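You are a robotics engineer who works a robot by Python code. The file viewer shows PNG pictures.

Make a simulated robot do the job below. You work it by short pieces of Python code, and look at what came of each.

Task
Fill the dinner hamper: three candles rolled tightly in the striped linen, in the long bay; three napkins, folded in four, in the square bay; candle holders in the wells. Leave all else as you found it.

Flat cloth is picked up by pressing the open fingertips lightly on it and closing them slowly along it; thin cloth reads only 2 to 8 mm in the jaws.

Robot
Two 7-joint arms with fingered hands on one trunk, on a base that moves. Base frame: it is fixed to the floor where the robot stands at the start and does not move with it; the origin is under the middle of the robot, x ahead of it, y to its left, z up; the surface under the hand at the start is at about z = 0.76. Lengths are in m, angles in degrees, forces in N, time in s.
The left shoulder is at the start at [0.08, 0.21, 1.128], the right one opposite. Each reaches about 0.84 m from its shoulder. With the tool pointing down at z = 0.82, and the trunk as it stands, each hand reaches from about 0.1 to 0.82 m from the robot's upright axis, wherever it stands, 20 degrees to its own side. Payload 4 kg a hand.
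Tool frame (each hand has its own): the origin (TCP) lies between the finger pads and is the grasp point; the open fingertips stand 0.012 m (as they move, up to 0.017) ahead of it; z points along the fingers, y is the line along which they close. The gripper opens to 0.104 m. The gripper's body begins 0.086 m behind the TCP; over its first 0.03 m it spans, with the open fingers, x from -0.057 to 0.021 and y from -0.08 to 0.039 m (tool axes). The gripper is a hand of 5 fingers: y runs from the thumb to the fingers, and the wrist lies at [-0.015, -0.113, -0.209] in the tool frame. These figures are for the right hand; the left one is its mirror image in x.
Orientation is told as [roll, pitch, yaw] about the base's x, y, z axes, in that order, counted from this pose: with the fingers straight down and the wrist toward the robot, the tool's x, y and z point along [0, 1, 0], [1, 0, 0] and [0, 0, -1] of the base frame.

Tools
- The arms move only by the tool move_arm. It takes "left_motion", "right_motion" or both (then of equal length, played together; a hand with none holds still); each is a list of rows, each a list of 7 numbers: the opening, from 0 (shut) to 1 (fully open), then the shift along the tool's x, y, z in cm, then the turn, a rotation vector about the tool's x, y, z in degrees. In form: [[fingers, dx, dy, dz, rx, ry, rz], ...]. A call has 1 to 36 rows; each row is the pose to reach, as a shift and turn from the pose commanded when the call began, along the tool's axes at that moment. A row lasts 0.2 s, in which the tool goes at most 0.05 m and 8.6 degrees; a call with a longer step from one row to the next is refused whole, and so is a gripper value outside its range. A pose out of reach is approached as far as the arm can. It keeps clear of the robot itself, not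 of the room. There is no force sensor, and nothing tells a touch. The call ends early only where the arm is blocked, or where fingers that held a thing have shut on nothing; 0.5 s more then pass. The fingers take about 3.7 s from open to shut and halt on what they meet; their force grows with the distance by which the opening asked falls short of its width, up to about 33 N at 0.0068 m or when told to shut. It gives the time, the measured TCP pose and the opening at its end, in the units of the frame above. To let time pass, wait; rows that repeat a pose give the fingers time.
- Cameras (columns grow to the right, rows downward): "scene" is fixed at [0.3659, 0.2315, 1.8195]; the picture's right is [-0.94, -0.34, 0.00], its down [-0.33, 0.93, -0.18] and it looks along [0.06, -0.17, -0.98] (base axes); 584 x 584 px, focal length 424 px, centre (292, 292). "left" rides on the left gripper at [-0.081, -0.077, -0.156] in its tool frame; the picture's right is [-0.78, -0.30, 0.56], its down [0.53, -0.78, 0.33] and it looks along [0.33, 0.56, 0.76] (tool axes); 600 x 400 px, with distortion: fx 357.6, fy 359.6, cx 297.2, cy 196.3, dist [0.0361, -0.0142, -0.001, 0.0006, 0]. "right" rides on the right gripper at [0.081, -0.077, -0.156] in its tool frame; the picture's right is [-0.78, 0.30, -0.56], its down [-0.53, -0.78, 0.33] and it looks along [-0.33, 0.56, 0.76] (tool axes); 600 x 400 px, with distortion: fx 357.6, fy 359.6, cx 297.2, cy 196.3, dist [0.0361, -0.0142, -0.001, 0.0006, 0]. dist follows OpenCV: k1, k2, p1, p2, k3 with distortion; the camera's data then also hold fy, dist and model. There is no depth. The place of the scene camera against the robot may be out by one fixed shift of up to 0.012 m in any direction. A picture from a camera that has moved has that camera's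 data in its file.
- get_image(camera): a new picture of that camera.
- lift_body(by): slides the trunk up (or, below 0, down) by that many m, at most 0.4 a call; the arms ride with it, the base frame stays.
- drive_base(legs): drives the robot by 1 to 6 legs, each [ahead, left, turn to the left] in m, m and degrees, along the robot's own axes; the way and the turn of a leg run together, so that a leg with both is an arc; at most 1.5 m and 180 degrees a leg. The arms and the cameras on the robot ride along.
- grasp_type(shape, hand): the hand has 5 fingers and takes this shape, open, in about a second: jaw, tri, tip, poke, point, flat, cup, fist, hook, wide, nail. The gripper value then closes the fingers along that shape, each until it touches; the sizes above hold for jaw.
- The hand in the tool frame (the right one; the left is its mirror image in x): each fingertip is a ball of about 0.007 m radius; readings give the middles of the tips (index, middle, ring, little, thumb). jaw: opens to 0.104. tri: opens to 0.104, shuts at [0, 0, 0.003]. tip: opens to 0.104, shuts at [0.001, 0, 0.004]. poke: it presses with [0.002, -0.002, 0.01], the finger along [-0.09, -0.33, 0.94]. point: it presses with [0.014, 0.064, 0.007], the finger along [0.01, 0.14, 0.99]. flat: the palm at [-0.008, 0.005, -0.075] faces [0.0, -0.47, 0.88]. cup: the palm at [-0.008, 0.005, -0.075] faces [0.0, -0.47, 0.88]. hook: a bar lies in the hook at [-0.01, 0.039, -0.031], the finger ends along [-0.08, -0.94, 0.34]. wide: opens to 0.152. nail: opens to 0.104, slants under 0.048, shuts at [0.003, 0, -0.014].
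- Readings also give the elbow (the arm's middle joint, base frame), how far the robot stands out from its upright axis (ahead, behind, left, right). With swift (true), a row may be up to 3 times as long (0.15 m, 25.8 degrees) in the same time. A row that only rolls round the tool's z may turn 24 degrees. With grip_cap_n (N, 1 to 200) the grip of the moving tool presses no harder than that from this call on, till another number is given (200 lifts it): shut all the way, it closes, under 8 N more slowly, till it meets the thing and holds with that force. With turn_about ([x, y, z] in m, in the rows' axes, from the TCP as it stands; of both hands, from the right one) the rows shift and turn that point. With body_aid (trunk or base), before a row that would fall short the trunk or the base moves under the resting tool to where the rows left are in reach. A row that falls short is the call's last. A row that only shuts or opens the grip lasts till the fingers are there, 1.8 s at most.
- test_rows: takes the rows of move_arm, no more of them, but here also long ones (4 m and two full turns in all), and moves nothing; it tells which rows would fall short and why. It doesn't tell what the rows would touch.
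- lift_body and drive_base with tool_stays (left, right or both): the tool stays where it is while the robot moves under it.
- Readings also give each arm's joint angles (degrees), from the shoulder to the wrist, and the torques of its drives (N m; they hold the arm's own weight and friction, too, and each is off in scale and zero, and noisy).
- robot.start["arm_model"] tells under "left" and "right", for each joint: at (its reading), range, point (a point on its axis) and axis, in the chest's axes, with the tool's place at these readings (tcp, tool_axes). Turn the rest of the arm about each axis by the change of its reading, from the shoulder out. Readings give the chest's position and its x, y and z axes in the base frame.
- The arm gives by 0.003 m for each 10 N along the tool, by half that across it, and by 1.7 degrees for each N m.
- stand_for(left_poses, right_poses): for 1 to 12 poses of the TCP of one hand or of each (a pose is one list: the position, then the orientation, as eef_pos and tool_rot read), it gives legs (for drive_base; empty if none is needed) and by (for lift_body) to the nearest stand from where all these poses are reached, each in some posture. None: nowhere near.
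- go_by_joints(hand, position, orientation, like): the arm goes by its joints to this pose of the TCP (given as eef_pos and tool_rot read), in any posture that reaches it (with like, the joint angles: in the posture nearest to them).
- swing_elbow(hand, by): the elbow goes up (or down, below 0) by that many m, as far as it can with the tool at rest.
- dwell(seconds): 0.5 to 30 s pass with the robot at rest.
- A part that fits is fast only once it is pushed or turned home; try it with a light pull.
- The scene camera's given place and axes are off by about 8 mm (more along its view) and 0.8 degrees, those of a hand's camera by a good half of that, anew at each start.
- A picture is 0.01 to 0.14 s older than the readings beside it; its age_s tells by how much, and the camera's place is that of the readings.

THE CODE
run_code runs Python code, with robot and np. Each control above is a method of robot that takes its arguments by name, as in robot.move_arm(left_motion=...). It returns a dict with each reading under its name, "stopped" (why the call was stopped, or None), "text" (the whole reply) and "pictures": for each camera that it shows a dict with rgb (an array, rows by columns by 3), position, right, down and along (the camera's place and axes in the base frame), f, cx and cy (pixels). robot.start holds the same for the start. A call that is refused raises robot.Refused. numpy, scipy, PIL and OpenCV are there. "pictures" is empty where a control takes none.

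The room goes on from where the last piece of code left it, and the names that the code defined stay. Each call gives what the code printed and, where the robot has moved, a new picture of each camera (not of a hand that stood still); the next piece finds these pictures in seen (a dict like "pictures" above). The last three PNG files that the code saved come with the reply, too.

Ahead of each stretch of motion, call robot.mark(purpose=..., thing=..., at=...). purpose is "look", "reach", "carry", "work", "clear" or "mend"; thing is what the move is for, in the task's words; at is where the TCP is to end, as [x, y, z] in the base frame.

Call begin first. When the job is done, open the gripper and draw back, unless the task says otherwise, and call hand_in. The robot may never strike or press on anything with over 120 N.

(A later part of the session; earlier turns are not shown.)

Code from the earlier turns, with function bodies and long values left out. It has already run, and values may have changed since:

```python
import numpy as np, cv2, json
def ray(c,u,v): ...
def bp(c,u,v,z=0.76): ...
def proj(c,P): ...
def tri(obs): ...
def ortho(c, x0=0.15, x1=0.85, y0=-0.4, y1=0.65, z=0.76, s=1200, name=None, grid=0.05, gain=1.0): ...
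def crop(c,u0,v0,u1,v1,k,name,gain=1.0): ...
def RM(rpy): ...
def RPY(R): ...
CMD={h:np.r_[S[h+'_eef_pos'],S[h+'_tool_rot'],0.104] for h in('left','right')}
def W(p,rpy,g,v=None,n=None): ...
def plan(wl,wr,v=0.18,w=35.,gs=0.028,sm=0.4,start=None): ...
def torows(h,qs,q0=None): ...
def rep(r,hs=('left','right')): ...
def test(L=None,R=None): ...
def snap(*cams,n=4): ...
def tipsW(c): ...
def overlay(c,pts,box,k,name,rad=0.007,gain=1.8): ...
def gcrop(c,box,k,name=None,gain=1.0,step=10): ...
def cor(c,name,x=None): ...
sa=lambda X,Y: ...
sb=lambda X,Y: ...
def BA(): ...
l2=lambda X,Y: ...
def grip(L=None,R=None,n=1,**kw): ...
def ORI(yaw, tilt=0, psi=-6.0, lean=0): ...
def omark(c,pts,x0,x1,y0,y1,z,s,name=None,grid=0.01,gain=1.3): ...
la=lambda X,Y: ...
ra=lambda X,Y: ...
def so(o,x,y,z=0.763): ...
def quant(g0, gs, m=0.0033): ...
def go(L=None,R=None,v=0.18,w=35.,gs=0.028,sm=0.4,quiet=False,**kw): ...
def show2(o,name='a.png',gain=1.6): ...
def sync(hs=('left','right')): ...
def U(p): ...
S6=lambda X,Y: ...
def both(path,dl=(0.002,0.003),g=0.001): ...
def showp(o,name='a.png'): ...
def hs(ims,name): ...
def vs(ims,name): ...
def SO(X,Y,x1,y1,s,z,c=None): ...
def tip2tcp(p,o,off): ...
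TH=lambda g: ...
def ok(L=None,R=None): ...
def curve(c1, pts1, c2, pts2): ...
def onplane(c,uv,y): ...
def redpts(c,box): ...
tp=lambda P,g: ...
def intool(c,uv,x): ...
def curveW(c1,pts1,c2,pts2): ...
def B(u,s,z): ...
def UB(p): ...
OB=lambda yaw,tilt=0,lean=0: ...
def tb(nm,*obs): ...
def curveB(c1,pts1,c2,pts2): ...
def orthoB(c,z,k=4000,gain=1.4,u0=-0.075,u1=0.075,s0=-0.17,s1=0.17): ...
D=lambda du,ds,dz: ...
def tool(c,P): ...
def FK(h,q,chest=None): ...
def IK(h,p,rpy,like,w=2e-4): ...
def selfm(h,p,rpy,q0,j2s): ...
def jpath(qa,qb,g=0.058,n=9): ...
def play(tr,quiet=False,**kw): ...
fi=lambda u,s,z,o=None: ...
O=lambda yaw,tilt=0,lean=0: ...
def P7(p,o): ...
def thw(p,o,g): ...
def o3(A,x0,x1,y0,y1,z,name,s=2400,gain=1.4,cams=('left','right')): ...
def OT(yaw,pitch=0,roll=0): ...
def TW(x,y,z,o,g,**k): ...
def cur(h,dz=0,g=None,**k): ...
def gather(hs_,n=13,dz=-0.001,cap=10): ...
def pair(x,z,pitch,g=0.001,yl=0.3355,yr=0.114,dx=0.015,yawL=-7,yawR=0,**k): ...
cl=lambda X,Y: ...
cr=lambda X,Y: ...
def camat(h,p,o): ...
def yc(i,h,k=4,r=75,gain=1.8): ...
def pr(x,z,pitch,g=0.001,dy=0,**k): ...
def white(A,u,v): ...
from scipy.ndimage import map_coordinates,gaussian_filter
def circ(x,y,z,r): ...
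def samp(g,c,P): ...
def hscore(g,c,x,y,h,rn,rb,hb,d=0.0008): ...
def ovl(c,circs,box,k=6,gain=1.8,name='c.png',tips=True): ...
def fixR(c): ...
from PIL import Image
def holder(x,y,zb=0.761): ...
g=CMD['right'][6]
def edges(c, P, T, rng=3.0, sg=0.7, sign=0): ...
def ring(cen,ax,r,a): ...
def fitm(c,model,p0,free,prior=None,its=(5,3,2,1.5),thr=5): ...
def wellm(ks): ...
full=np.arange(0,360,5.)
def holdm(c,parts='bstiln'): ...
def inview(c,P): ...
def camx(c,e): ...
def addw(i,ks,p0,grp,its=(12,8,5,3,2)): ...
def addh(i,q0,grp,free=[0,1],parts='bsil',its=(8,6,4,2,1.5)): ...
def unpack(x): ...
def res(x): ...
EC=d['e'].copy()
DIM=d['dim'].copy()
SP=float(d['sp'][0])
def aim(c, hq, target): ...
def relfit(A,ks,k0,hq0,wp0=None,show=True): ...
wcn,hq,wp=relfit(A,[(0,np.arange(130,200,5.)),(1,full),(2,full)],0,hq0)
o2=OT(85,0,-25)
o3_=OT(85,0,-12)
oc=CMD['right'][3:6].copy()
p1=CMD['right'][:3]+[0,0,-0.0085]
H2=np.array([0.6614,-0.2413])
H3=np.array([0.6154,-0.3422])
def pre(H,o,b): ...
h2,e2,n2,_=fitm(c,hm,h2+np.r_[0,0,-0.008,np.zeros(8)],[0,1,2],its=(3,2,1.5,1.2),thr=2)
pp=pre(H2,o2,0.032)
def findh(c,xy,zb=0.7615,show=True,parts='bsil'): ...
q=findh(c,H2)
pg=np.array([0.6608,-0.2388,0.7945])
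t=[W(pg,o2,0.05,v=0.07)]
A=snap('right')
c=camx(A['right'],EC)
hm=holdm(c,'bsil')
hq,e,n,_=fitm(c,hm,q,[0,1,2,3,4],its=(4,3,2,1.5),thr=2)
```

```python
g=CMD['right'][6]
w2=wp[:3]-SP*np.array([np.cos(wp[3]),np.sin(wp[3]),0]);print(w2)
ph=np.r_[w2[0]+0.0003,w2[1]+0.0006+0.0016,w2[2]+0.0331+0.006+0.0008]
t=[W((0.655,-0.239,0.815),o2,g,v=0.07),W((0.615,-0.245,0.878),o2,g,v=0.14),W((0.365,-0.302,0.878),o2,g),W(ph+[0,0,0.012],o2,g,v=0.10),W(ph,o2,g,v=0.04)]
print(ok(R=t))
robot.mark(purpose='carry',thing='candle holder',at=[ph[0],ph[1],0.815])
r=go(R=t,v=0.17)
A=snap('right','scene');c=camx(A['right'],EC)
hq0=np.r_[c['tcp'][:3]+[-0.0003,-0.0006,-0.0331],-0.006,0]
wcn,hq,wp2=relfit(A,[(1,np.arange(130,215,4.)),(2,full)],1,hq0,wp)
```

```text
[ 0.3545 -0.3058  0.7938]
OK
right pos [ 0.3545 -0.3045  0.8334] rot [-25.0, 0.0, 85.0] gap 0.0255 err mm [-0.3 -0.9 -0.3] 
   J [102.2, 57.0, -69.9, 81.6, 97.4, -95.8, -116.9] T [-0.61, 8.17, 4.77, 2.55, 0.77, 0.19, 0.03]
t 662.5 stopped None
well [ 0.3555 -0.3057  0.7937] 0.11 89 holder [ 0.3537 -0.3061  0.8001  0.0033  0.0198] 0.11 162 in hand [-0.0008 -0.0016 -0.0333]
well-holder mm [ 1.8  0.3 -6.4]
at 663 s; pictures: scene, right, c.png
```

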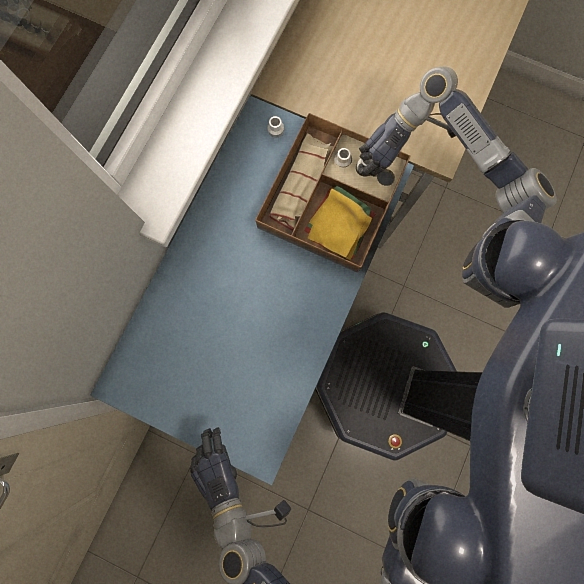

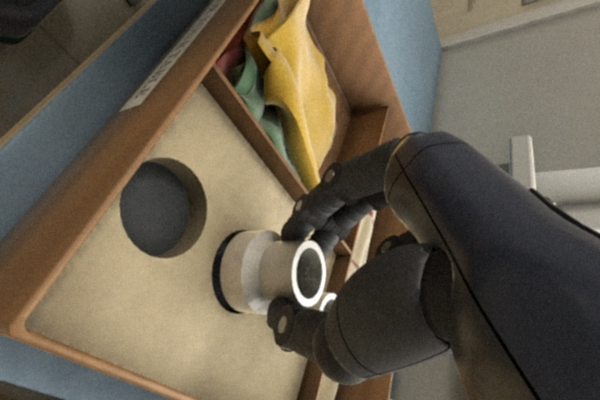

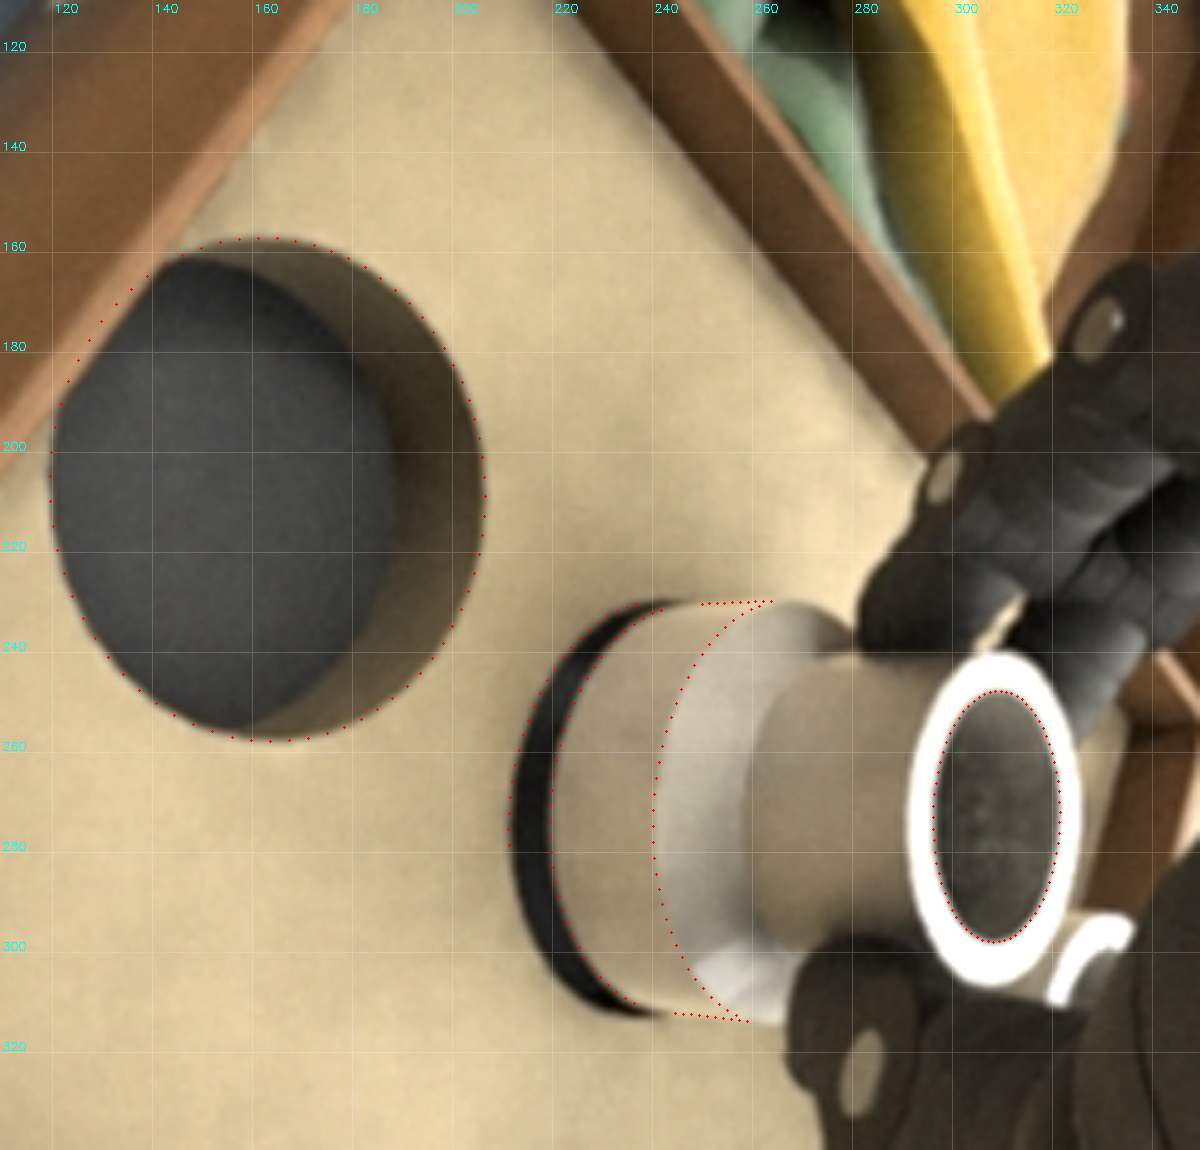

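```python
pa,oa=aim(A['right'],hq,wcn+[-0.0002,0,0.003]);pb=pa+[0,0,-0.008];print(pa,oa)
r=go(R=[W(pa,oa,g,v=0.015),W(pb,oa,g,v=0.02)],sm=0.2)
A=snap('right');c=camx(A['right'],EC)
hm=holdm(c,'si');h0=hq.copy();h0[:3]=wcn+[0,0,-0.005];h0[3:5]=0
h2,e2,n2,_=fitm(c,hm,h0,[0,1,2],its=(3,2,1.5,1.2),thr=2);print(np.round(h2[:5],4),e2,np.round(h2[:3]-c['tcp'][:3],4))
ovl(c,[hm(h2,h2)[0]],(170,170,350,340),k=5,gain=1.2,tips=False);
```

```text
[ 0.3562 -0.304   0.8303] [-25.0886  -1.1463  85.0009]
right pos [ 0.3554 -0.3051  0.8218] rot [-25.0, -1.0, 84.9] gap 0.0255 err mm [-0.8 -1.1 -0.5] 
   J [102.1, 56.5, -71.2, 79.7, 97.8, -94.9, -118.7] T [-0.21, 8.51, 4.97, 2.93, 0.71, 0.12, -0.03]
t 664.0 stopped None
[ 0.3549 -0.3061  0.7883  0.      0.    ] 0.1982402961291956 [-0.0005 -0.001  -0.0335]
at 664 s; pictures: scene, right, c.png
```

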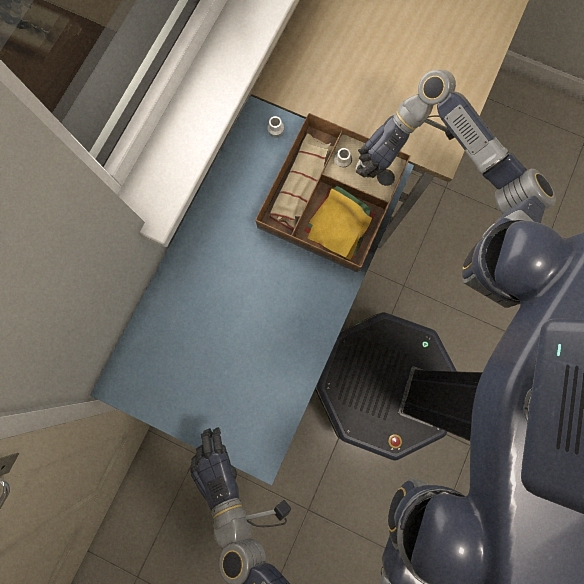

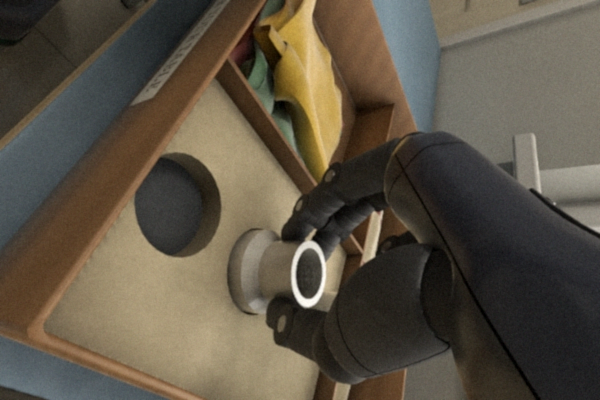

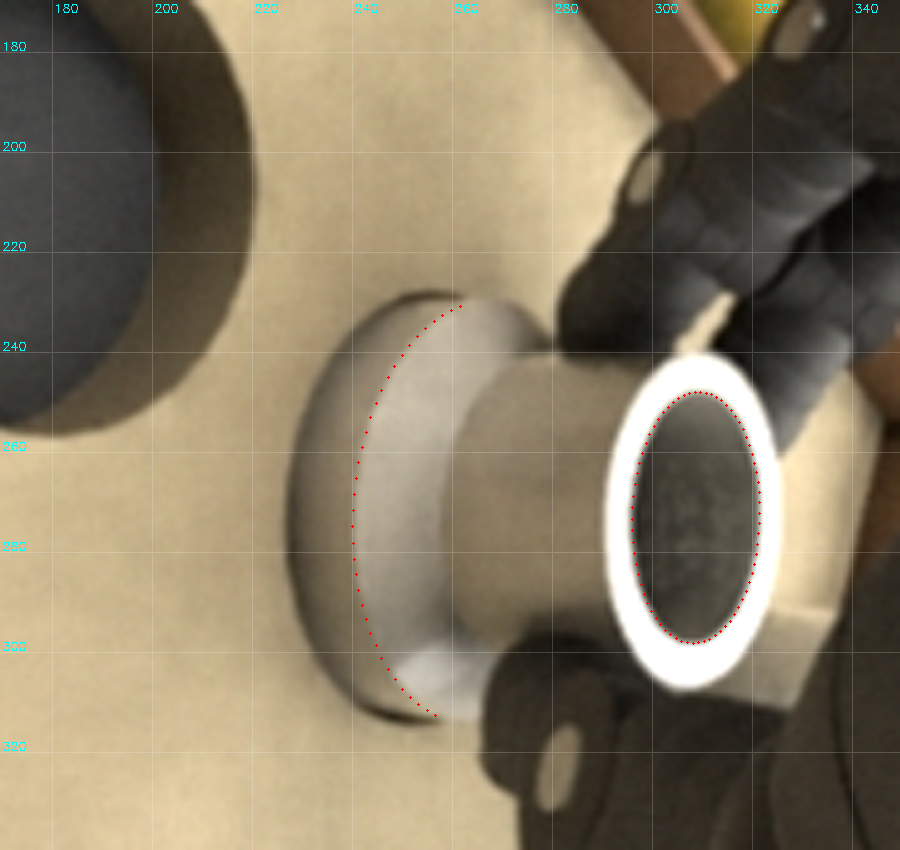

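```python
p2=CMD['right'][:3]+[0,0,-0.0068];oc=CMD['right'][3:6].copy()
w3=wp2[:3]-2*SP*np.array([np.cos(wp2[3]),np.sin(wp2[3]),0]);print(w3)
for yaw,rho in[(85,20),(85,16),(70,15),(60,15),(50,15),(60,10)]:
    oa_=OT(yaw,0,-rho);ob_=OT(85,0,-rho)
    t=[W(p2,oc,g),W(p2+[0,0,0.055],oc,0.056),W((0.59,-0.335,0.87),oa_,0.056),W(pre(H3,oa_,-0.005),oa_,0.056),W((0.60,-0.34,0.878),oa_,0.056),W((0.296,-0.299,0.878),ob_,0.056),W((0.296,-0.299,0.812),ob_,0.056)]
    print(yaw,rho,ok(R=t))
gcrop(c,(0,0,300,400),3,'c.png',1.3,20);
```

```text
[ 0.295  -0.3009  0.7937]
85 20 right hand would fall short: row 4, 5 (row 4: joint 4 at its end (1 is at the shoulder); short by 0.085 m and 0.0 degrees; another posture of the arm reaches the last pos
85 16 right hand would fall short: row 3, 4, 5 (row 3: joint 4 at its end (1 is at the shoulder); short by 0.013 m and 1.0 degrees; another posture of the arm reaches the last 
70 15 right hand would fall short: row 4, 5 (row 4: joint 4 at its end (1 is at the shoulder); short by 0.043 m and 0.0 degrees; another posture of the arm reaches the last pos
60 15 OK
50 15 OK
60 10 right hand would fall short: row 4 (row 4: joint 4 at its end (1 is at the shoulder); short by 0.032 m and 0.0 degrees; another posture of the arm reaches the last pose;
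at 664 s; pictures: scene, c.png
```

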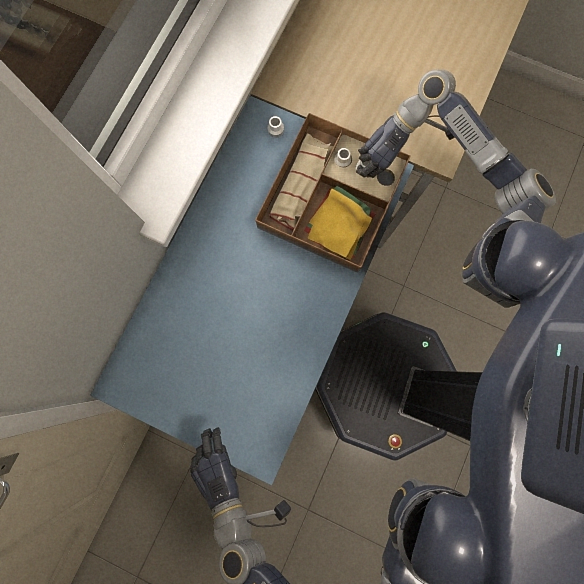

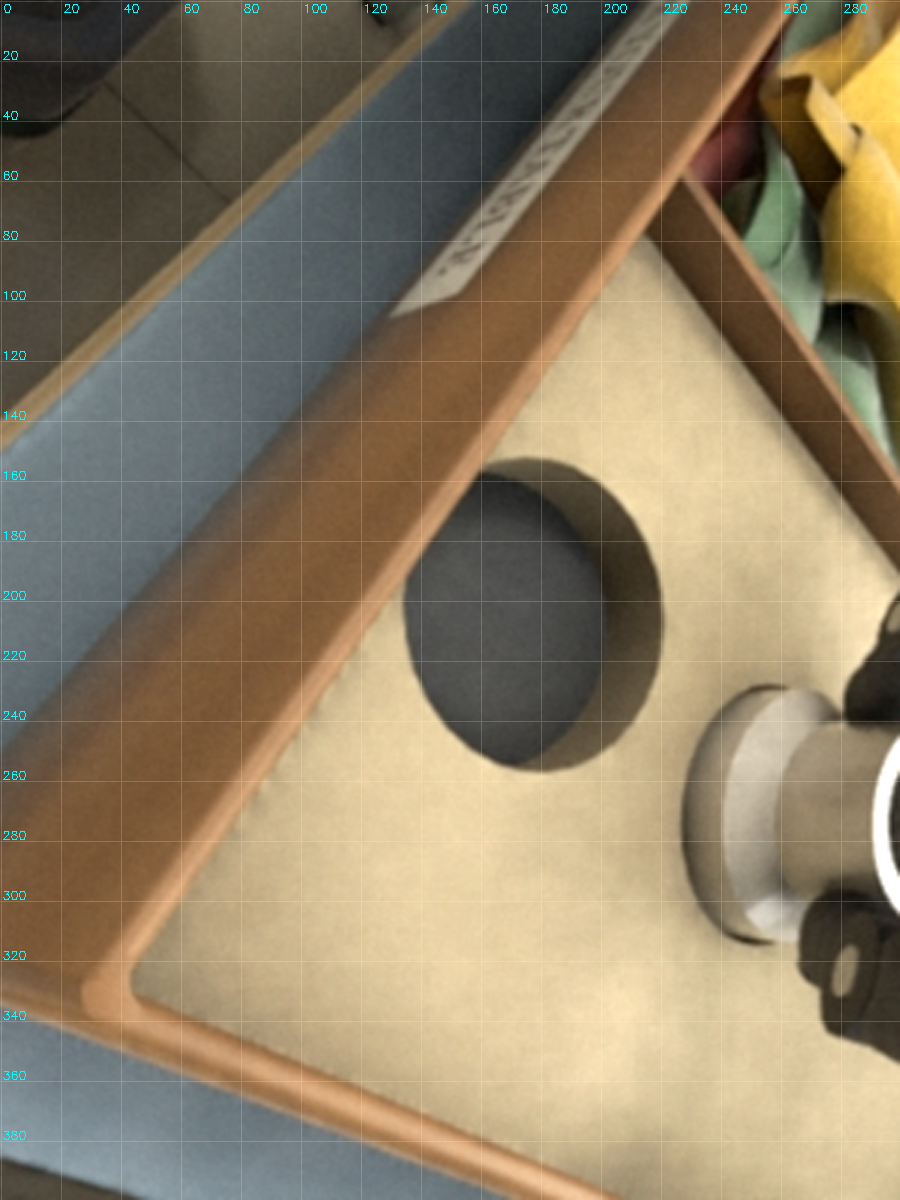

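```python
for u,v in[(160,156),(134,192),(45,320),(216,76)]: print(np.round(bp(c,u,v,0.82),4))
o3a=OT(52,0,-15);o3b=OT(85,0,-15)
r=go(R=[W(p2,oc,g,v=0.03)],sm=0.2)
A_=snap('right');gcrop(A_['right'],(170,170,350,340),4,'seat.png',1.2,20)
print(r['right_eef_pos'])
if r['right_eef_pos'][2]<0.8175:
    robot.mark(purpose='clear',thing='candle holder',at=list(p2+[0,0,0.045]))
    r=go(R=[W(p2+[0,0,0.001],oc,0.044),W(p2+[-0.002,0,0.042],oc,0.056,v=0.10)],sm=0.2)
    pp=np.r_[H3[0]+0.001,H3[1]+0.002,0.7945]-0.035*RM(o3a)[:,2]
    t=[W((0.39,-0.31,0.878),oc,0.056),W((0.585,-0.332,0.872),o3a,0.056),W(pp,o3a,0.056,v=0.1)]
    print(ok(R=t))
    robot.mark(purpose='reach',thing='candle holder',at=[H3[0],H3[1],0.7945])
    r=go(R=t)
    A=snap('right','scene');c=camx(A['right'],EC)
    q=findh(c,H3)
```

```text
[ 0.2616 -0.305   0.82  ]
[ 0.2601 -0.3208  0.82  ]
[ 0.2569 -0.3617  0.82  ]
[ 0.2658 -0.2593  0.82  ]
right pos [ 0.3564 -0.3049  0.8159] rot [-25.0, -0.9, 85.0] gap 0.0255 err mm [ 0.2 -0.9  0.4] 
   J [101.9, 55.9, -71.5, 79.1, 97.2, -94.5, -119.3] T [-0.52, 8.2, 4.32, 2.23, 0.65, 0.22, -0.09]
t 665.4 stopped None
[0.3564, -0.3049, 0.8159]
right pos [ 0.3545 -0.3049  0.8571] rot [-25.0, -0.9, 85.0] gap 0.0541 err mm [ 0.3 -0.9 -0.4] 
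   J [101.7, 59.8, -68.7, 81.9, 100.8, -97.1, -114.6] T [-0.97, 8.62, 4.63, 2.17, 0.74, 0.07, 0.04]
t 667.9 stopped None
OK
right pos [ 0.6093 -0.336   0.8271] rot [-14.8, 0.0, 52.2] gap 0.0541 err mm [ 0.  -1.4 -1.2] 
   J [54.6, 73.6, -64.3, 31.1, 95.9, -70.2, -91.0] T [-0.26, 12.58, 3.82, 2.98, 0.55, 0.3, -0.03]
t 670.6 stopped None
[ 0.6137 -0.3425  0.7615] 0.12 [ 0.6141 -0.3426  0.761 ] 0.15 160
at 671 s; pictures: scene, right, seat.png, c.png
```

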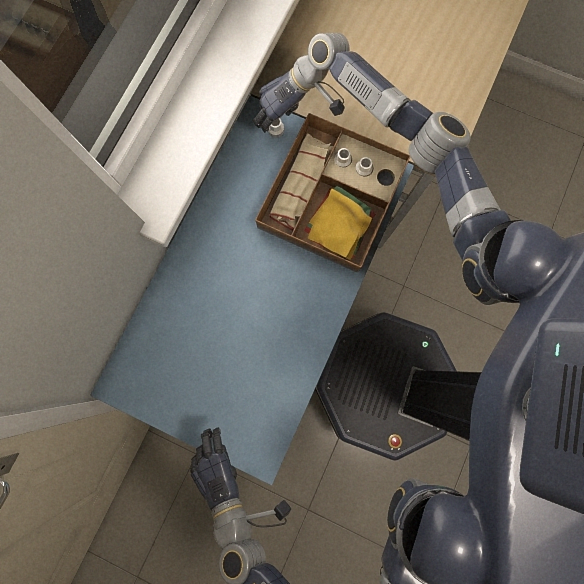

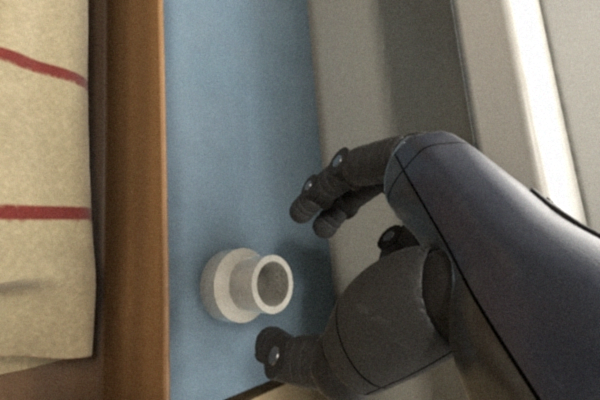

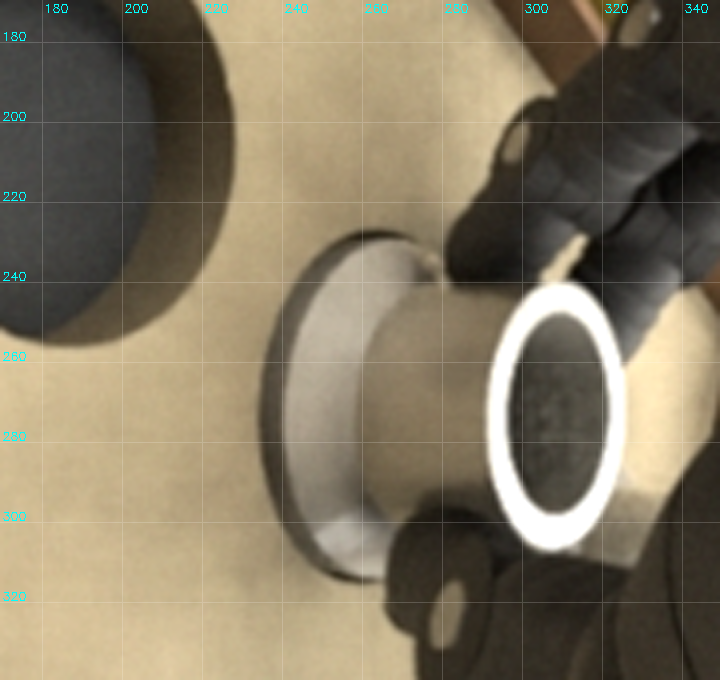

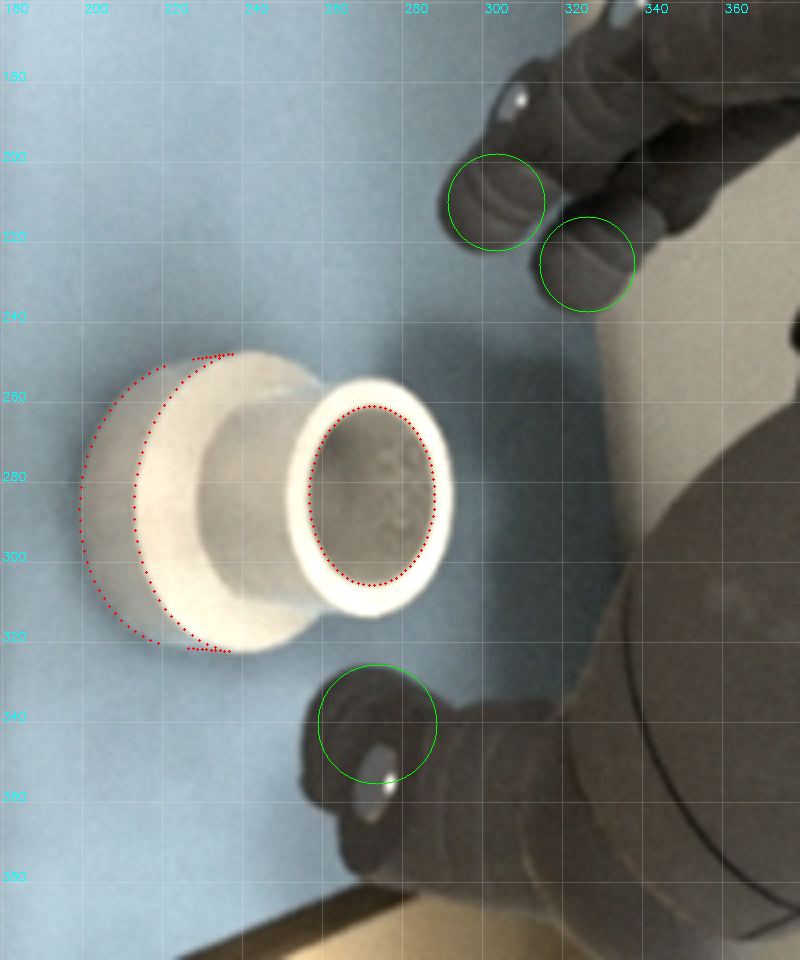

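```python
pg=np.array([0.6142,-0.3404,0.7952])
r=go(R=[W(pg,o3a,0.05,v=0.07)],sm=0.3)
r=grip(R=0.02,grip_cap_n=12)
A=snap('right');c=camx(A['right'],EC);Ag3=A
print(np.round(tipsW(c),4))
hm=holdm(c,'bsil');hq,e,n,_=fitm(c,hm,q,[0,1,2,3,4],its=(4,3,2,1.5),thr=2);print(np.round(hq[:5],4),e,np.round(hq[:3]-c['tcp'][:3],4))
ovl(c,[hm(hq,hq)[0]],(200,180,360,360),k=5,gain=1.3);
```

```text
right pos [ 0.615  -0.3409  0.7943] rot [-14.8, -0.1, 52.2] gap 0.0499 err mm [ 0.8 -0.5 -0.9] 
   J [50.5, 72.3, -62.4, 22.2, 96.3, -68.6, -97.6] T [-0.16, 12.59, 2.83, 3.0, 0.53, 0.3, 0.05]
t 671.8 stopped None
right pos [ 0.6148 -0.341   0.7943] rot [-14.8, -0.1, 52.2] gap 0.0255 err mm [ 0.6 -0.6 -0.9] 
   J [50.6, 72.3, -62.4, 22.3, 96.3, -68.6, -97.5] T [-0.71, 12.81, 2.85, 2.84, 0.62, 0.17, 0.0]
t 673.1 stopped None
right tips [[0.0089, 0.0184, 0.0043], [-0.0075, 0.0196, 0.0042], [-0.025, -0.0074, -0.0613], [-0.0346, -0.0083, -0.0659], [-0.0001, -0.0214, 0.003]]
[[ 0.6202 -0.3219  0.7879]
 [ 0.6334 -0.3306  0.7922]
 [ 0.6169 -0.3522  0.8599]
 [ 0.6228 -0.3578  0.8668]
 [ 0.6024 -0.3584  0.7914]]
[ 0.6139 -0.3425  0.7617 -0.008  -0.0011] 0.10469143342780567 [-0.0009 -0.0015 -0.0326]
at 673 s; pictures: scene, right, c.png
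```

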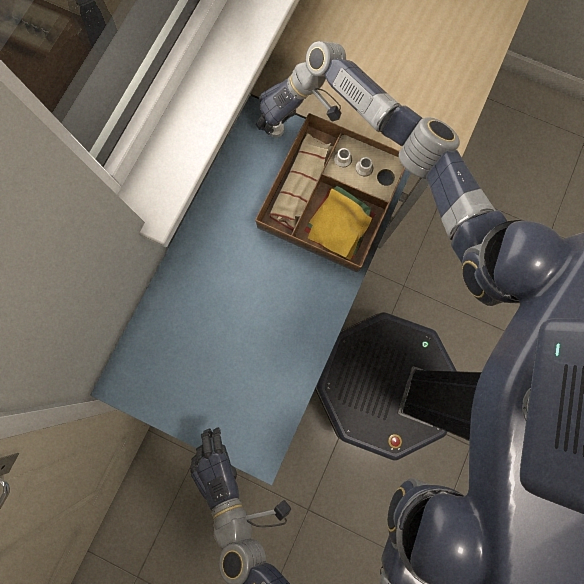

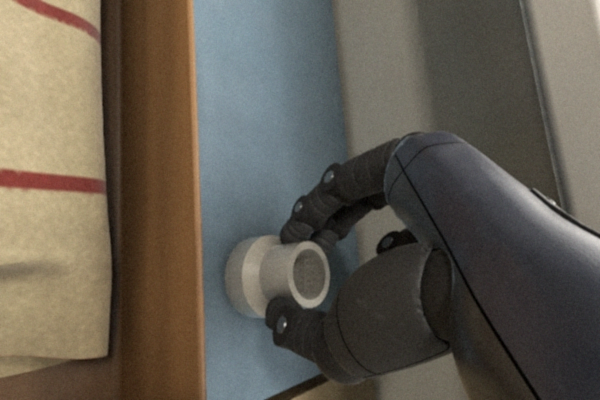

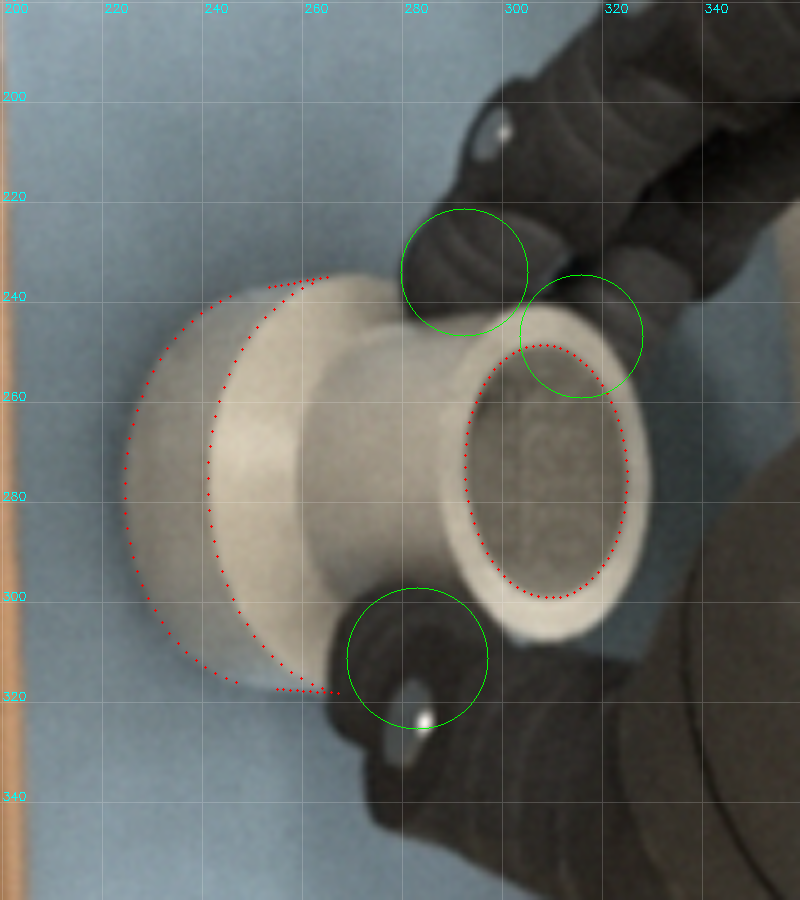

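```python
g=CMD['right'][6]
t=[W((0.613,-0.340,0.815),o3a,g,v=0.07),W((0.603,-0.336,0.882),o3a,g,v=0.14),W((0.33,-0.301,0.882),o3b,g),W((0.303,-0.2985,0.864),o3b,g,v=0.08)]
print(ok(R=t+[W((0.296,-0.2985,0.814),o3b,g)]))
robot.mark(purpose='carry',thing='candle holder',at=[0.2955,-0.2995,0.815])
r=go(R=t,v=0.17)
A=snap('right','scene');c=camx(A['right'],EC)
hq0=np.r_[c['tcp'][:3]+[0,-0.0018,-0.0326],-0.006,0]
wm=wellm([(2,full)])
ovl(c,[wm(wp2,wp2)[0],holdm(c,'bsil')(np.r_[hq0,hq[5:]],np.r_[hq0,hq[5:]])[0]],(140,170,350,360),k=5,gain=1.2,tips=False);
```

```text
OK
right pos [ 0.3032 -0.2994  0.8635] rot [-14.9, 0.0, 85.0] gap 0.025 err mm [ 0.2 -0.9 -0.5] 
   J [105.4, 62.5, -70.6, 85.8, 100.9, -104.4, -107.6] T [-0.78, 8.51, 4.72, 1.75, 0.72, -0.05, -0.03]
t 676.7 stopped None
at 677 s; pictures: scene, right, c.png
```

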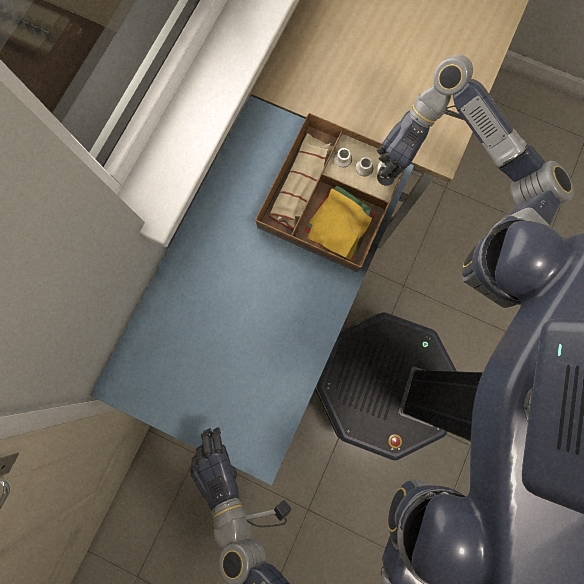

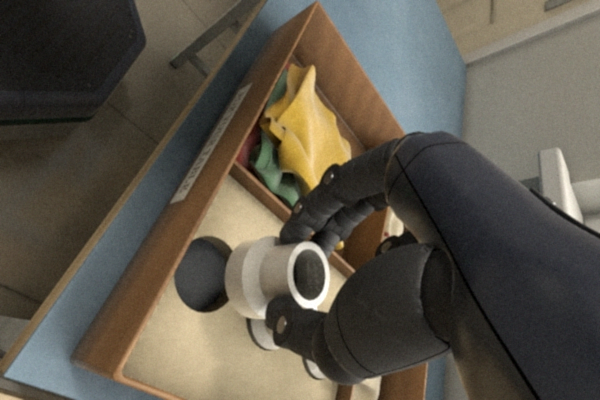

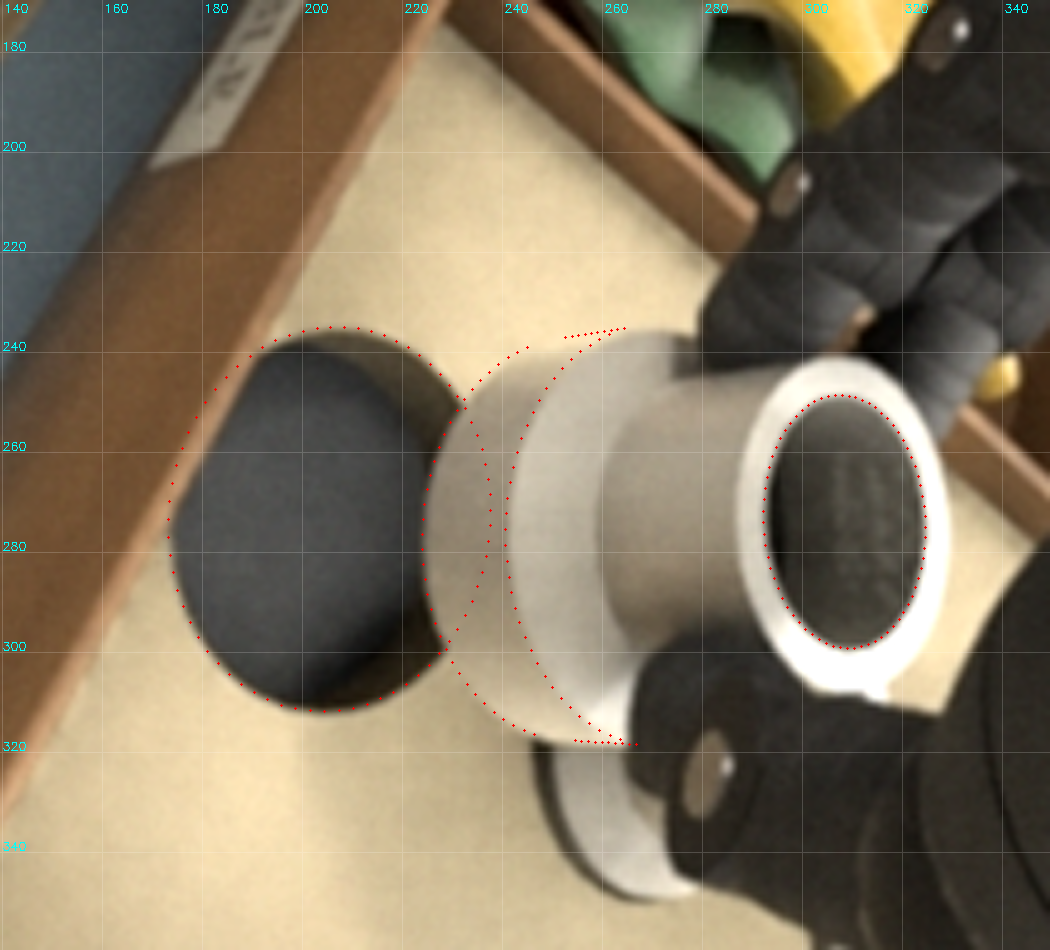

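```python
aa=np.arange(0,360,3.);uv=proj(c,wellm([(2,aa)])(wp2,wp2)[0])
vs=~((uv[:,0]<196)&(uv[:,1]<277))&~((uv[:,0]>226)&(uv[:,1]>247)&(uv[:,1]<303))
wm=wellm([(2,aa[vs])])
wa,e,n,_=fitm(c,wm,wp2,[0,1],its=(3,2,1.5),thr=8);wb,e2,n,_=fitm(c,wm,wa,[0,1,2],its=(2,1.5),thr=8)
cen=lambda w:w[:3]-2*SP*np.array([np.cos(w[3]),np.sin(w[3]),0])
print(np.round(cen(wa),4),e,np.round(cen(wb),4),e2,n)
hm=holdm(c,'bsil');h3,e,n,_=fitm(c,hm,np.r_[hq0,hq[5:]],[0,1,2,3,4],its=(2,1.5,1.2),thr=2);print(np.round(h3[:5],4),e,n,np.round(h3[:3]-c['tcp'][:3],4))
ovl(c,[wm(wa,wa)[0],hm(h3,h3)[0]],(140,170,350,360),k=5,gain=1.0,tips=False);
```

```text
[ 0.2954 -0.301   0.7937] 0.10991446314200126 [ 0.2959 -0.3008  0.7927] 0.02101001280899885 63
[ 0.304  -0.3014  0.8303 -0.0041  0.0108] 0.10582299227798189 153 [ 0.0008 -0.002  -0.0332]
at 677 s; pictures: c.png
```

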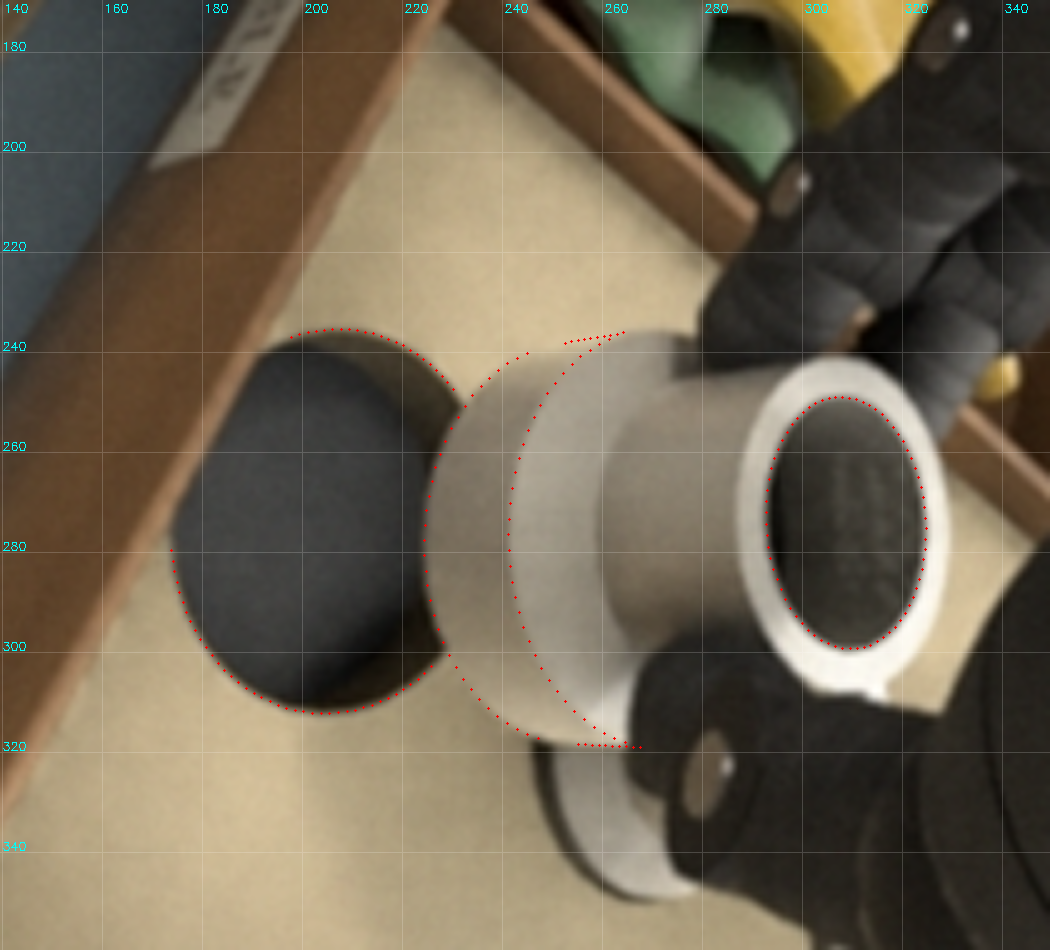

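```python
w3=np.array([0.2957,-0.3009,0.7935])
pa,oa=aim(A['right'],h3,w3+[0.0005,0.0001,0.0]);print(pa,oa)
r=go(R=[W(pa+[0,0,0.018],oa,g,v=0.06),W(pa+[0,0,0.005],oa,g,v=0.04),W(pa+[0,0,-0.0045],oa,g,v=0.02)],sm=0.2)
A=snap('right');c=camx(A['right'],EC)
hm=holdm(c,'si');h0=h3.copy();h0[:3]=w3+[0,0,-0.0045];h0[3:5]=0
h2,e2,n2,_=fitm(c,hm,h0,[0,1,2],its=(3,2,1.5,1.2),thr=2);print(np.round(h2[:5],4),e2,np.round(h2[:3]-c['tcp'][:3],4))
ovl(c,[hm(h2,h2)[0]],(170,170,350,340),k=5,gain=1.2,tips=False);
```

```text
[ 0.2953 -0.2983  0.8272] [-14.7094  -0.5957  84.9985]
right pos [ 0.2957 -0.2991  0.8223] rot [-14.6, -0.5, 84.9] gap 0.025 err mm [ 0.4 -0.8 -0.4] 
   J [106.8, 56.6, -71.7, 84.1, 95.0, -104.5, -112.2] T [-0.73, 8.49, 4.7, 1.95, 0.67, -0.05, -0.11]
t 678.4 stopped None
[ 0.296  -0.301   0.7895  0.      0.    ] 0.11118672614585703 [ 0.0003 -0.0019 -0.0328]
at 678 s; pictures: scene, right, c.png
```

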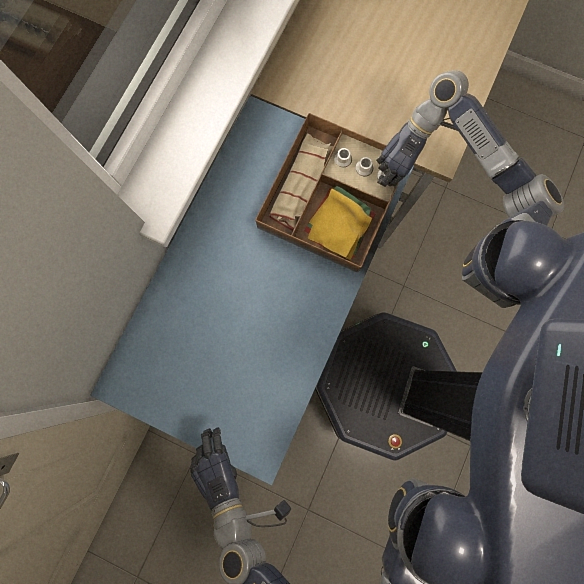

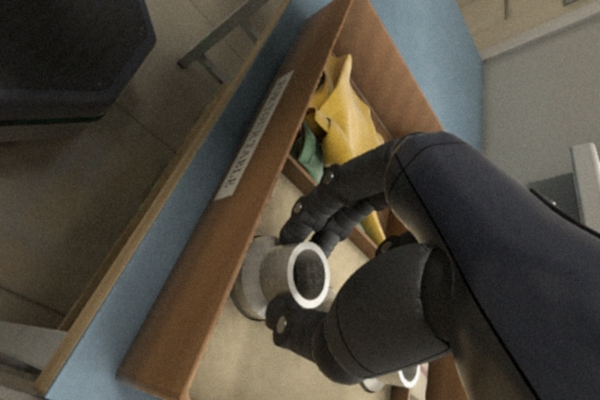

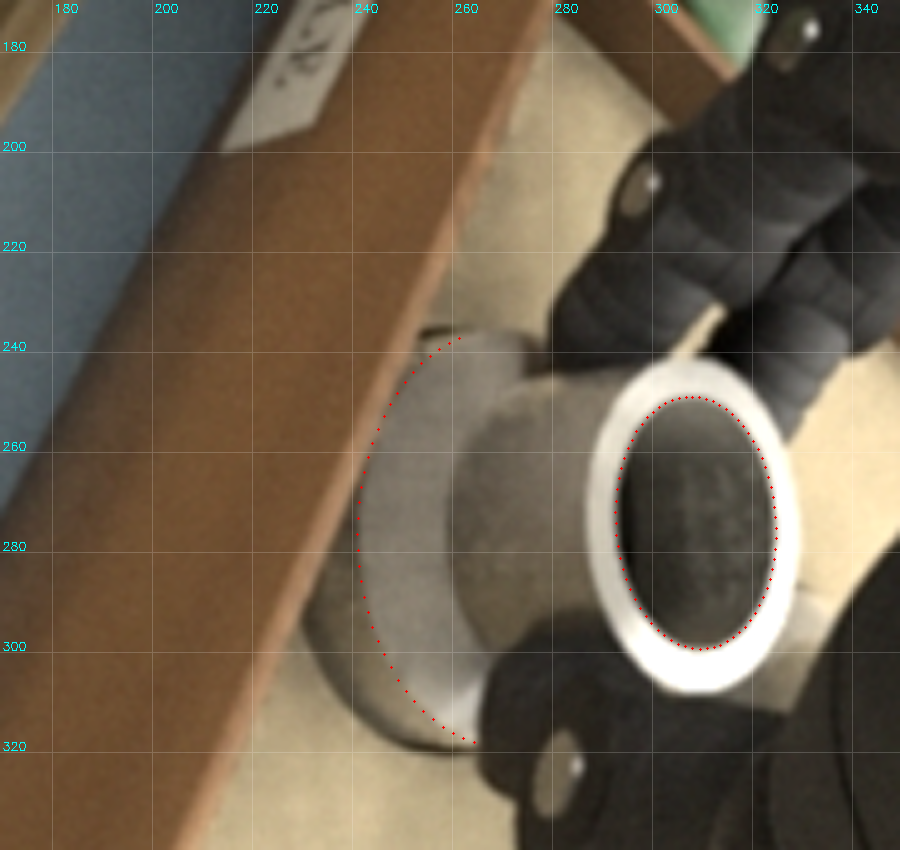

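```python
p3=CMD['right'][:3]+[0,0,-0.0077];oc=CMD['right'][3:6].copy()
pe=np.array([0.30,-0.39,0.95]);oe=OT(80,0,-10)
print(ok(R=[W(p3,oc,g),W(p3+[0,0,0.045],oc,0.056),W(pe,oe,0.08)]))
r=go(R=[W(p3,oc,g,v=0.03)],sm=0.2)
if r['right_eef_pos'][2]<0.817:
    robot.mark(purpose='clear',thing='candle holder',at=list(pe))
    r=go(R=[W(p3+[0,0,0.001],oc,0.044),W(p3+[0,0,0.045],oc,0.056,v=0.10),W(pe,oe,0.085)],sm=0.3)
A=snap('right','scene','left');Aend=A
Image.fromarray(np.clip(cv2.resize(A['right']['rgb'],(1200,800),interpolation=cv2.INTER_CUBIC)*1.2,0,255).astype(np.uint8)).save('r.png')
gcrop(A['scene'],(240,100,430,285),6,'s.png',1.1,50);
```

```text
OK
right pos [ 0.2951 -0.2991  0.8154] rot [-14.6, -0.5, 84.9] gap 0.025 err mm [-0.2 -0.8  0.4] 
   J [106.7, 55.0, -71.1, 83.6, 93.1, -104.9, -113.1] T [-0.39, 7.28, 3.37, 1.62, 0.48, 0.05, -0.09]
t 679.2 stopped None
right pos [ 0.3004 -0.3908  0.9494] rot [-10.2, -0.2, 80.1] gap 0.0842 err mm [ 0.4 -0.8 -0.6] 
   J [96.8, 80.2, -65.2, 61.8, 109.1, -113.4, -109.6] T [-0.78, 10.34, 4.68, 0.84, 0.54, -0.1, 0.03]
t 682.9 stopped None
at 683 s; pictures: scene, right, r.png, s.png
```

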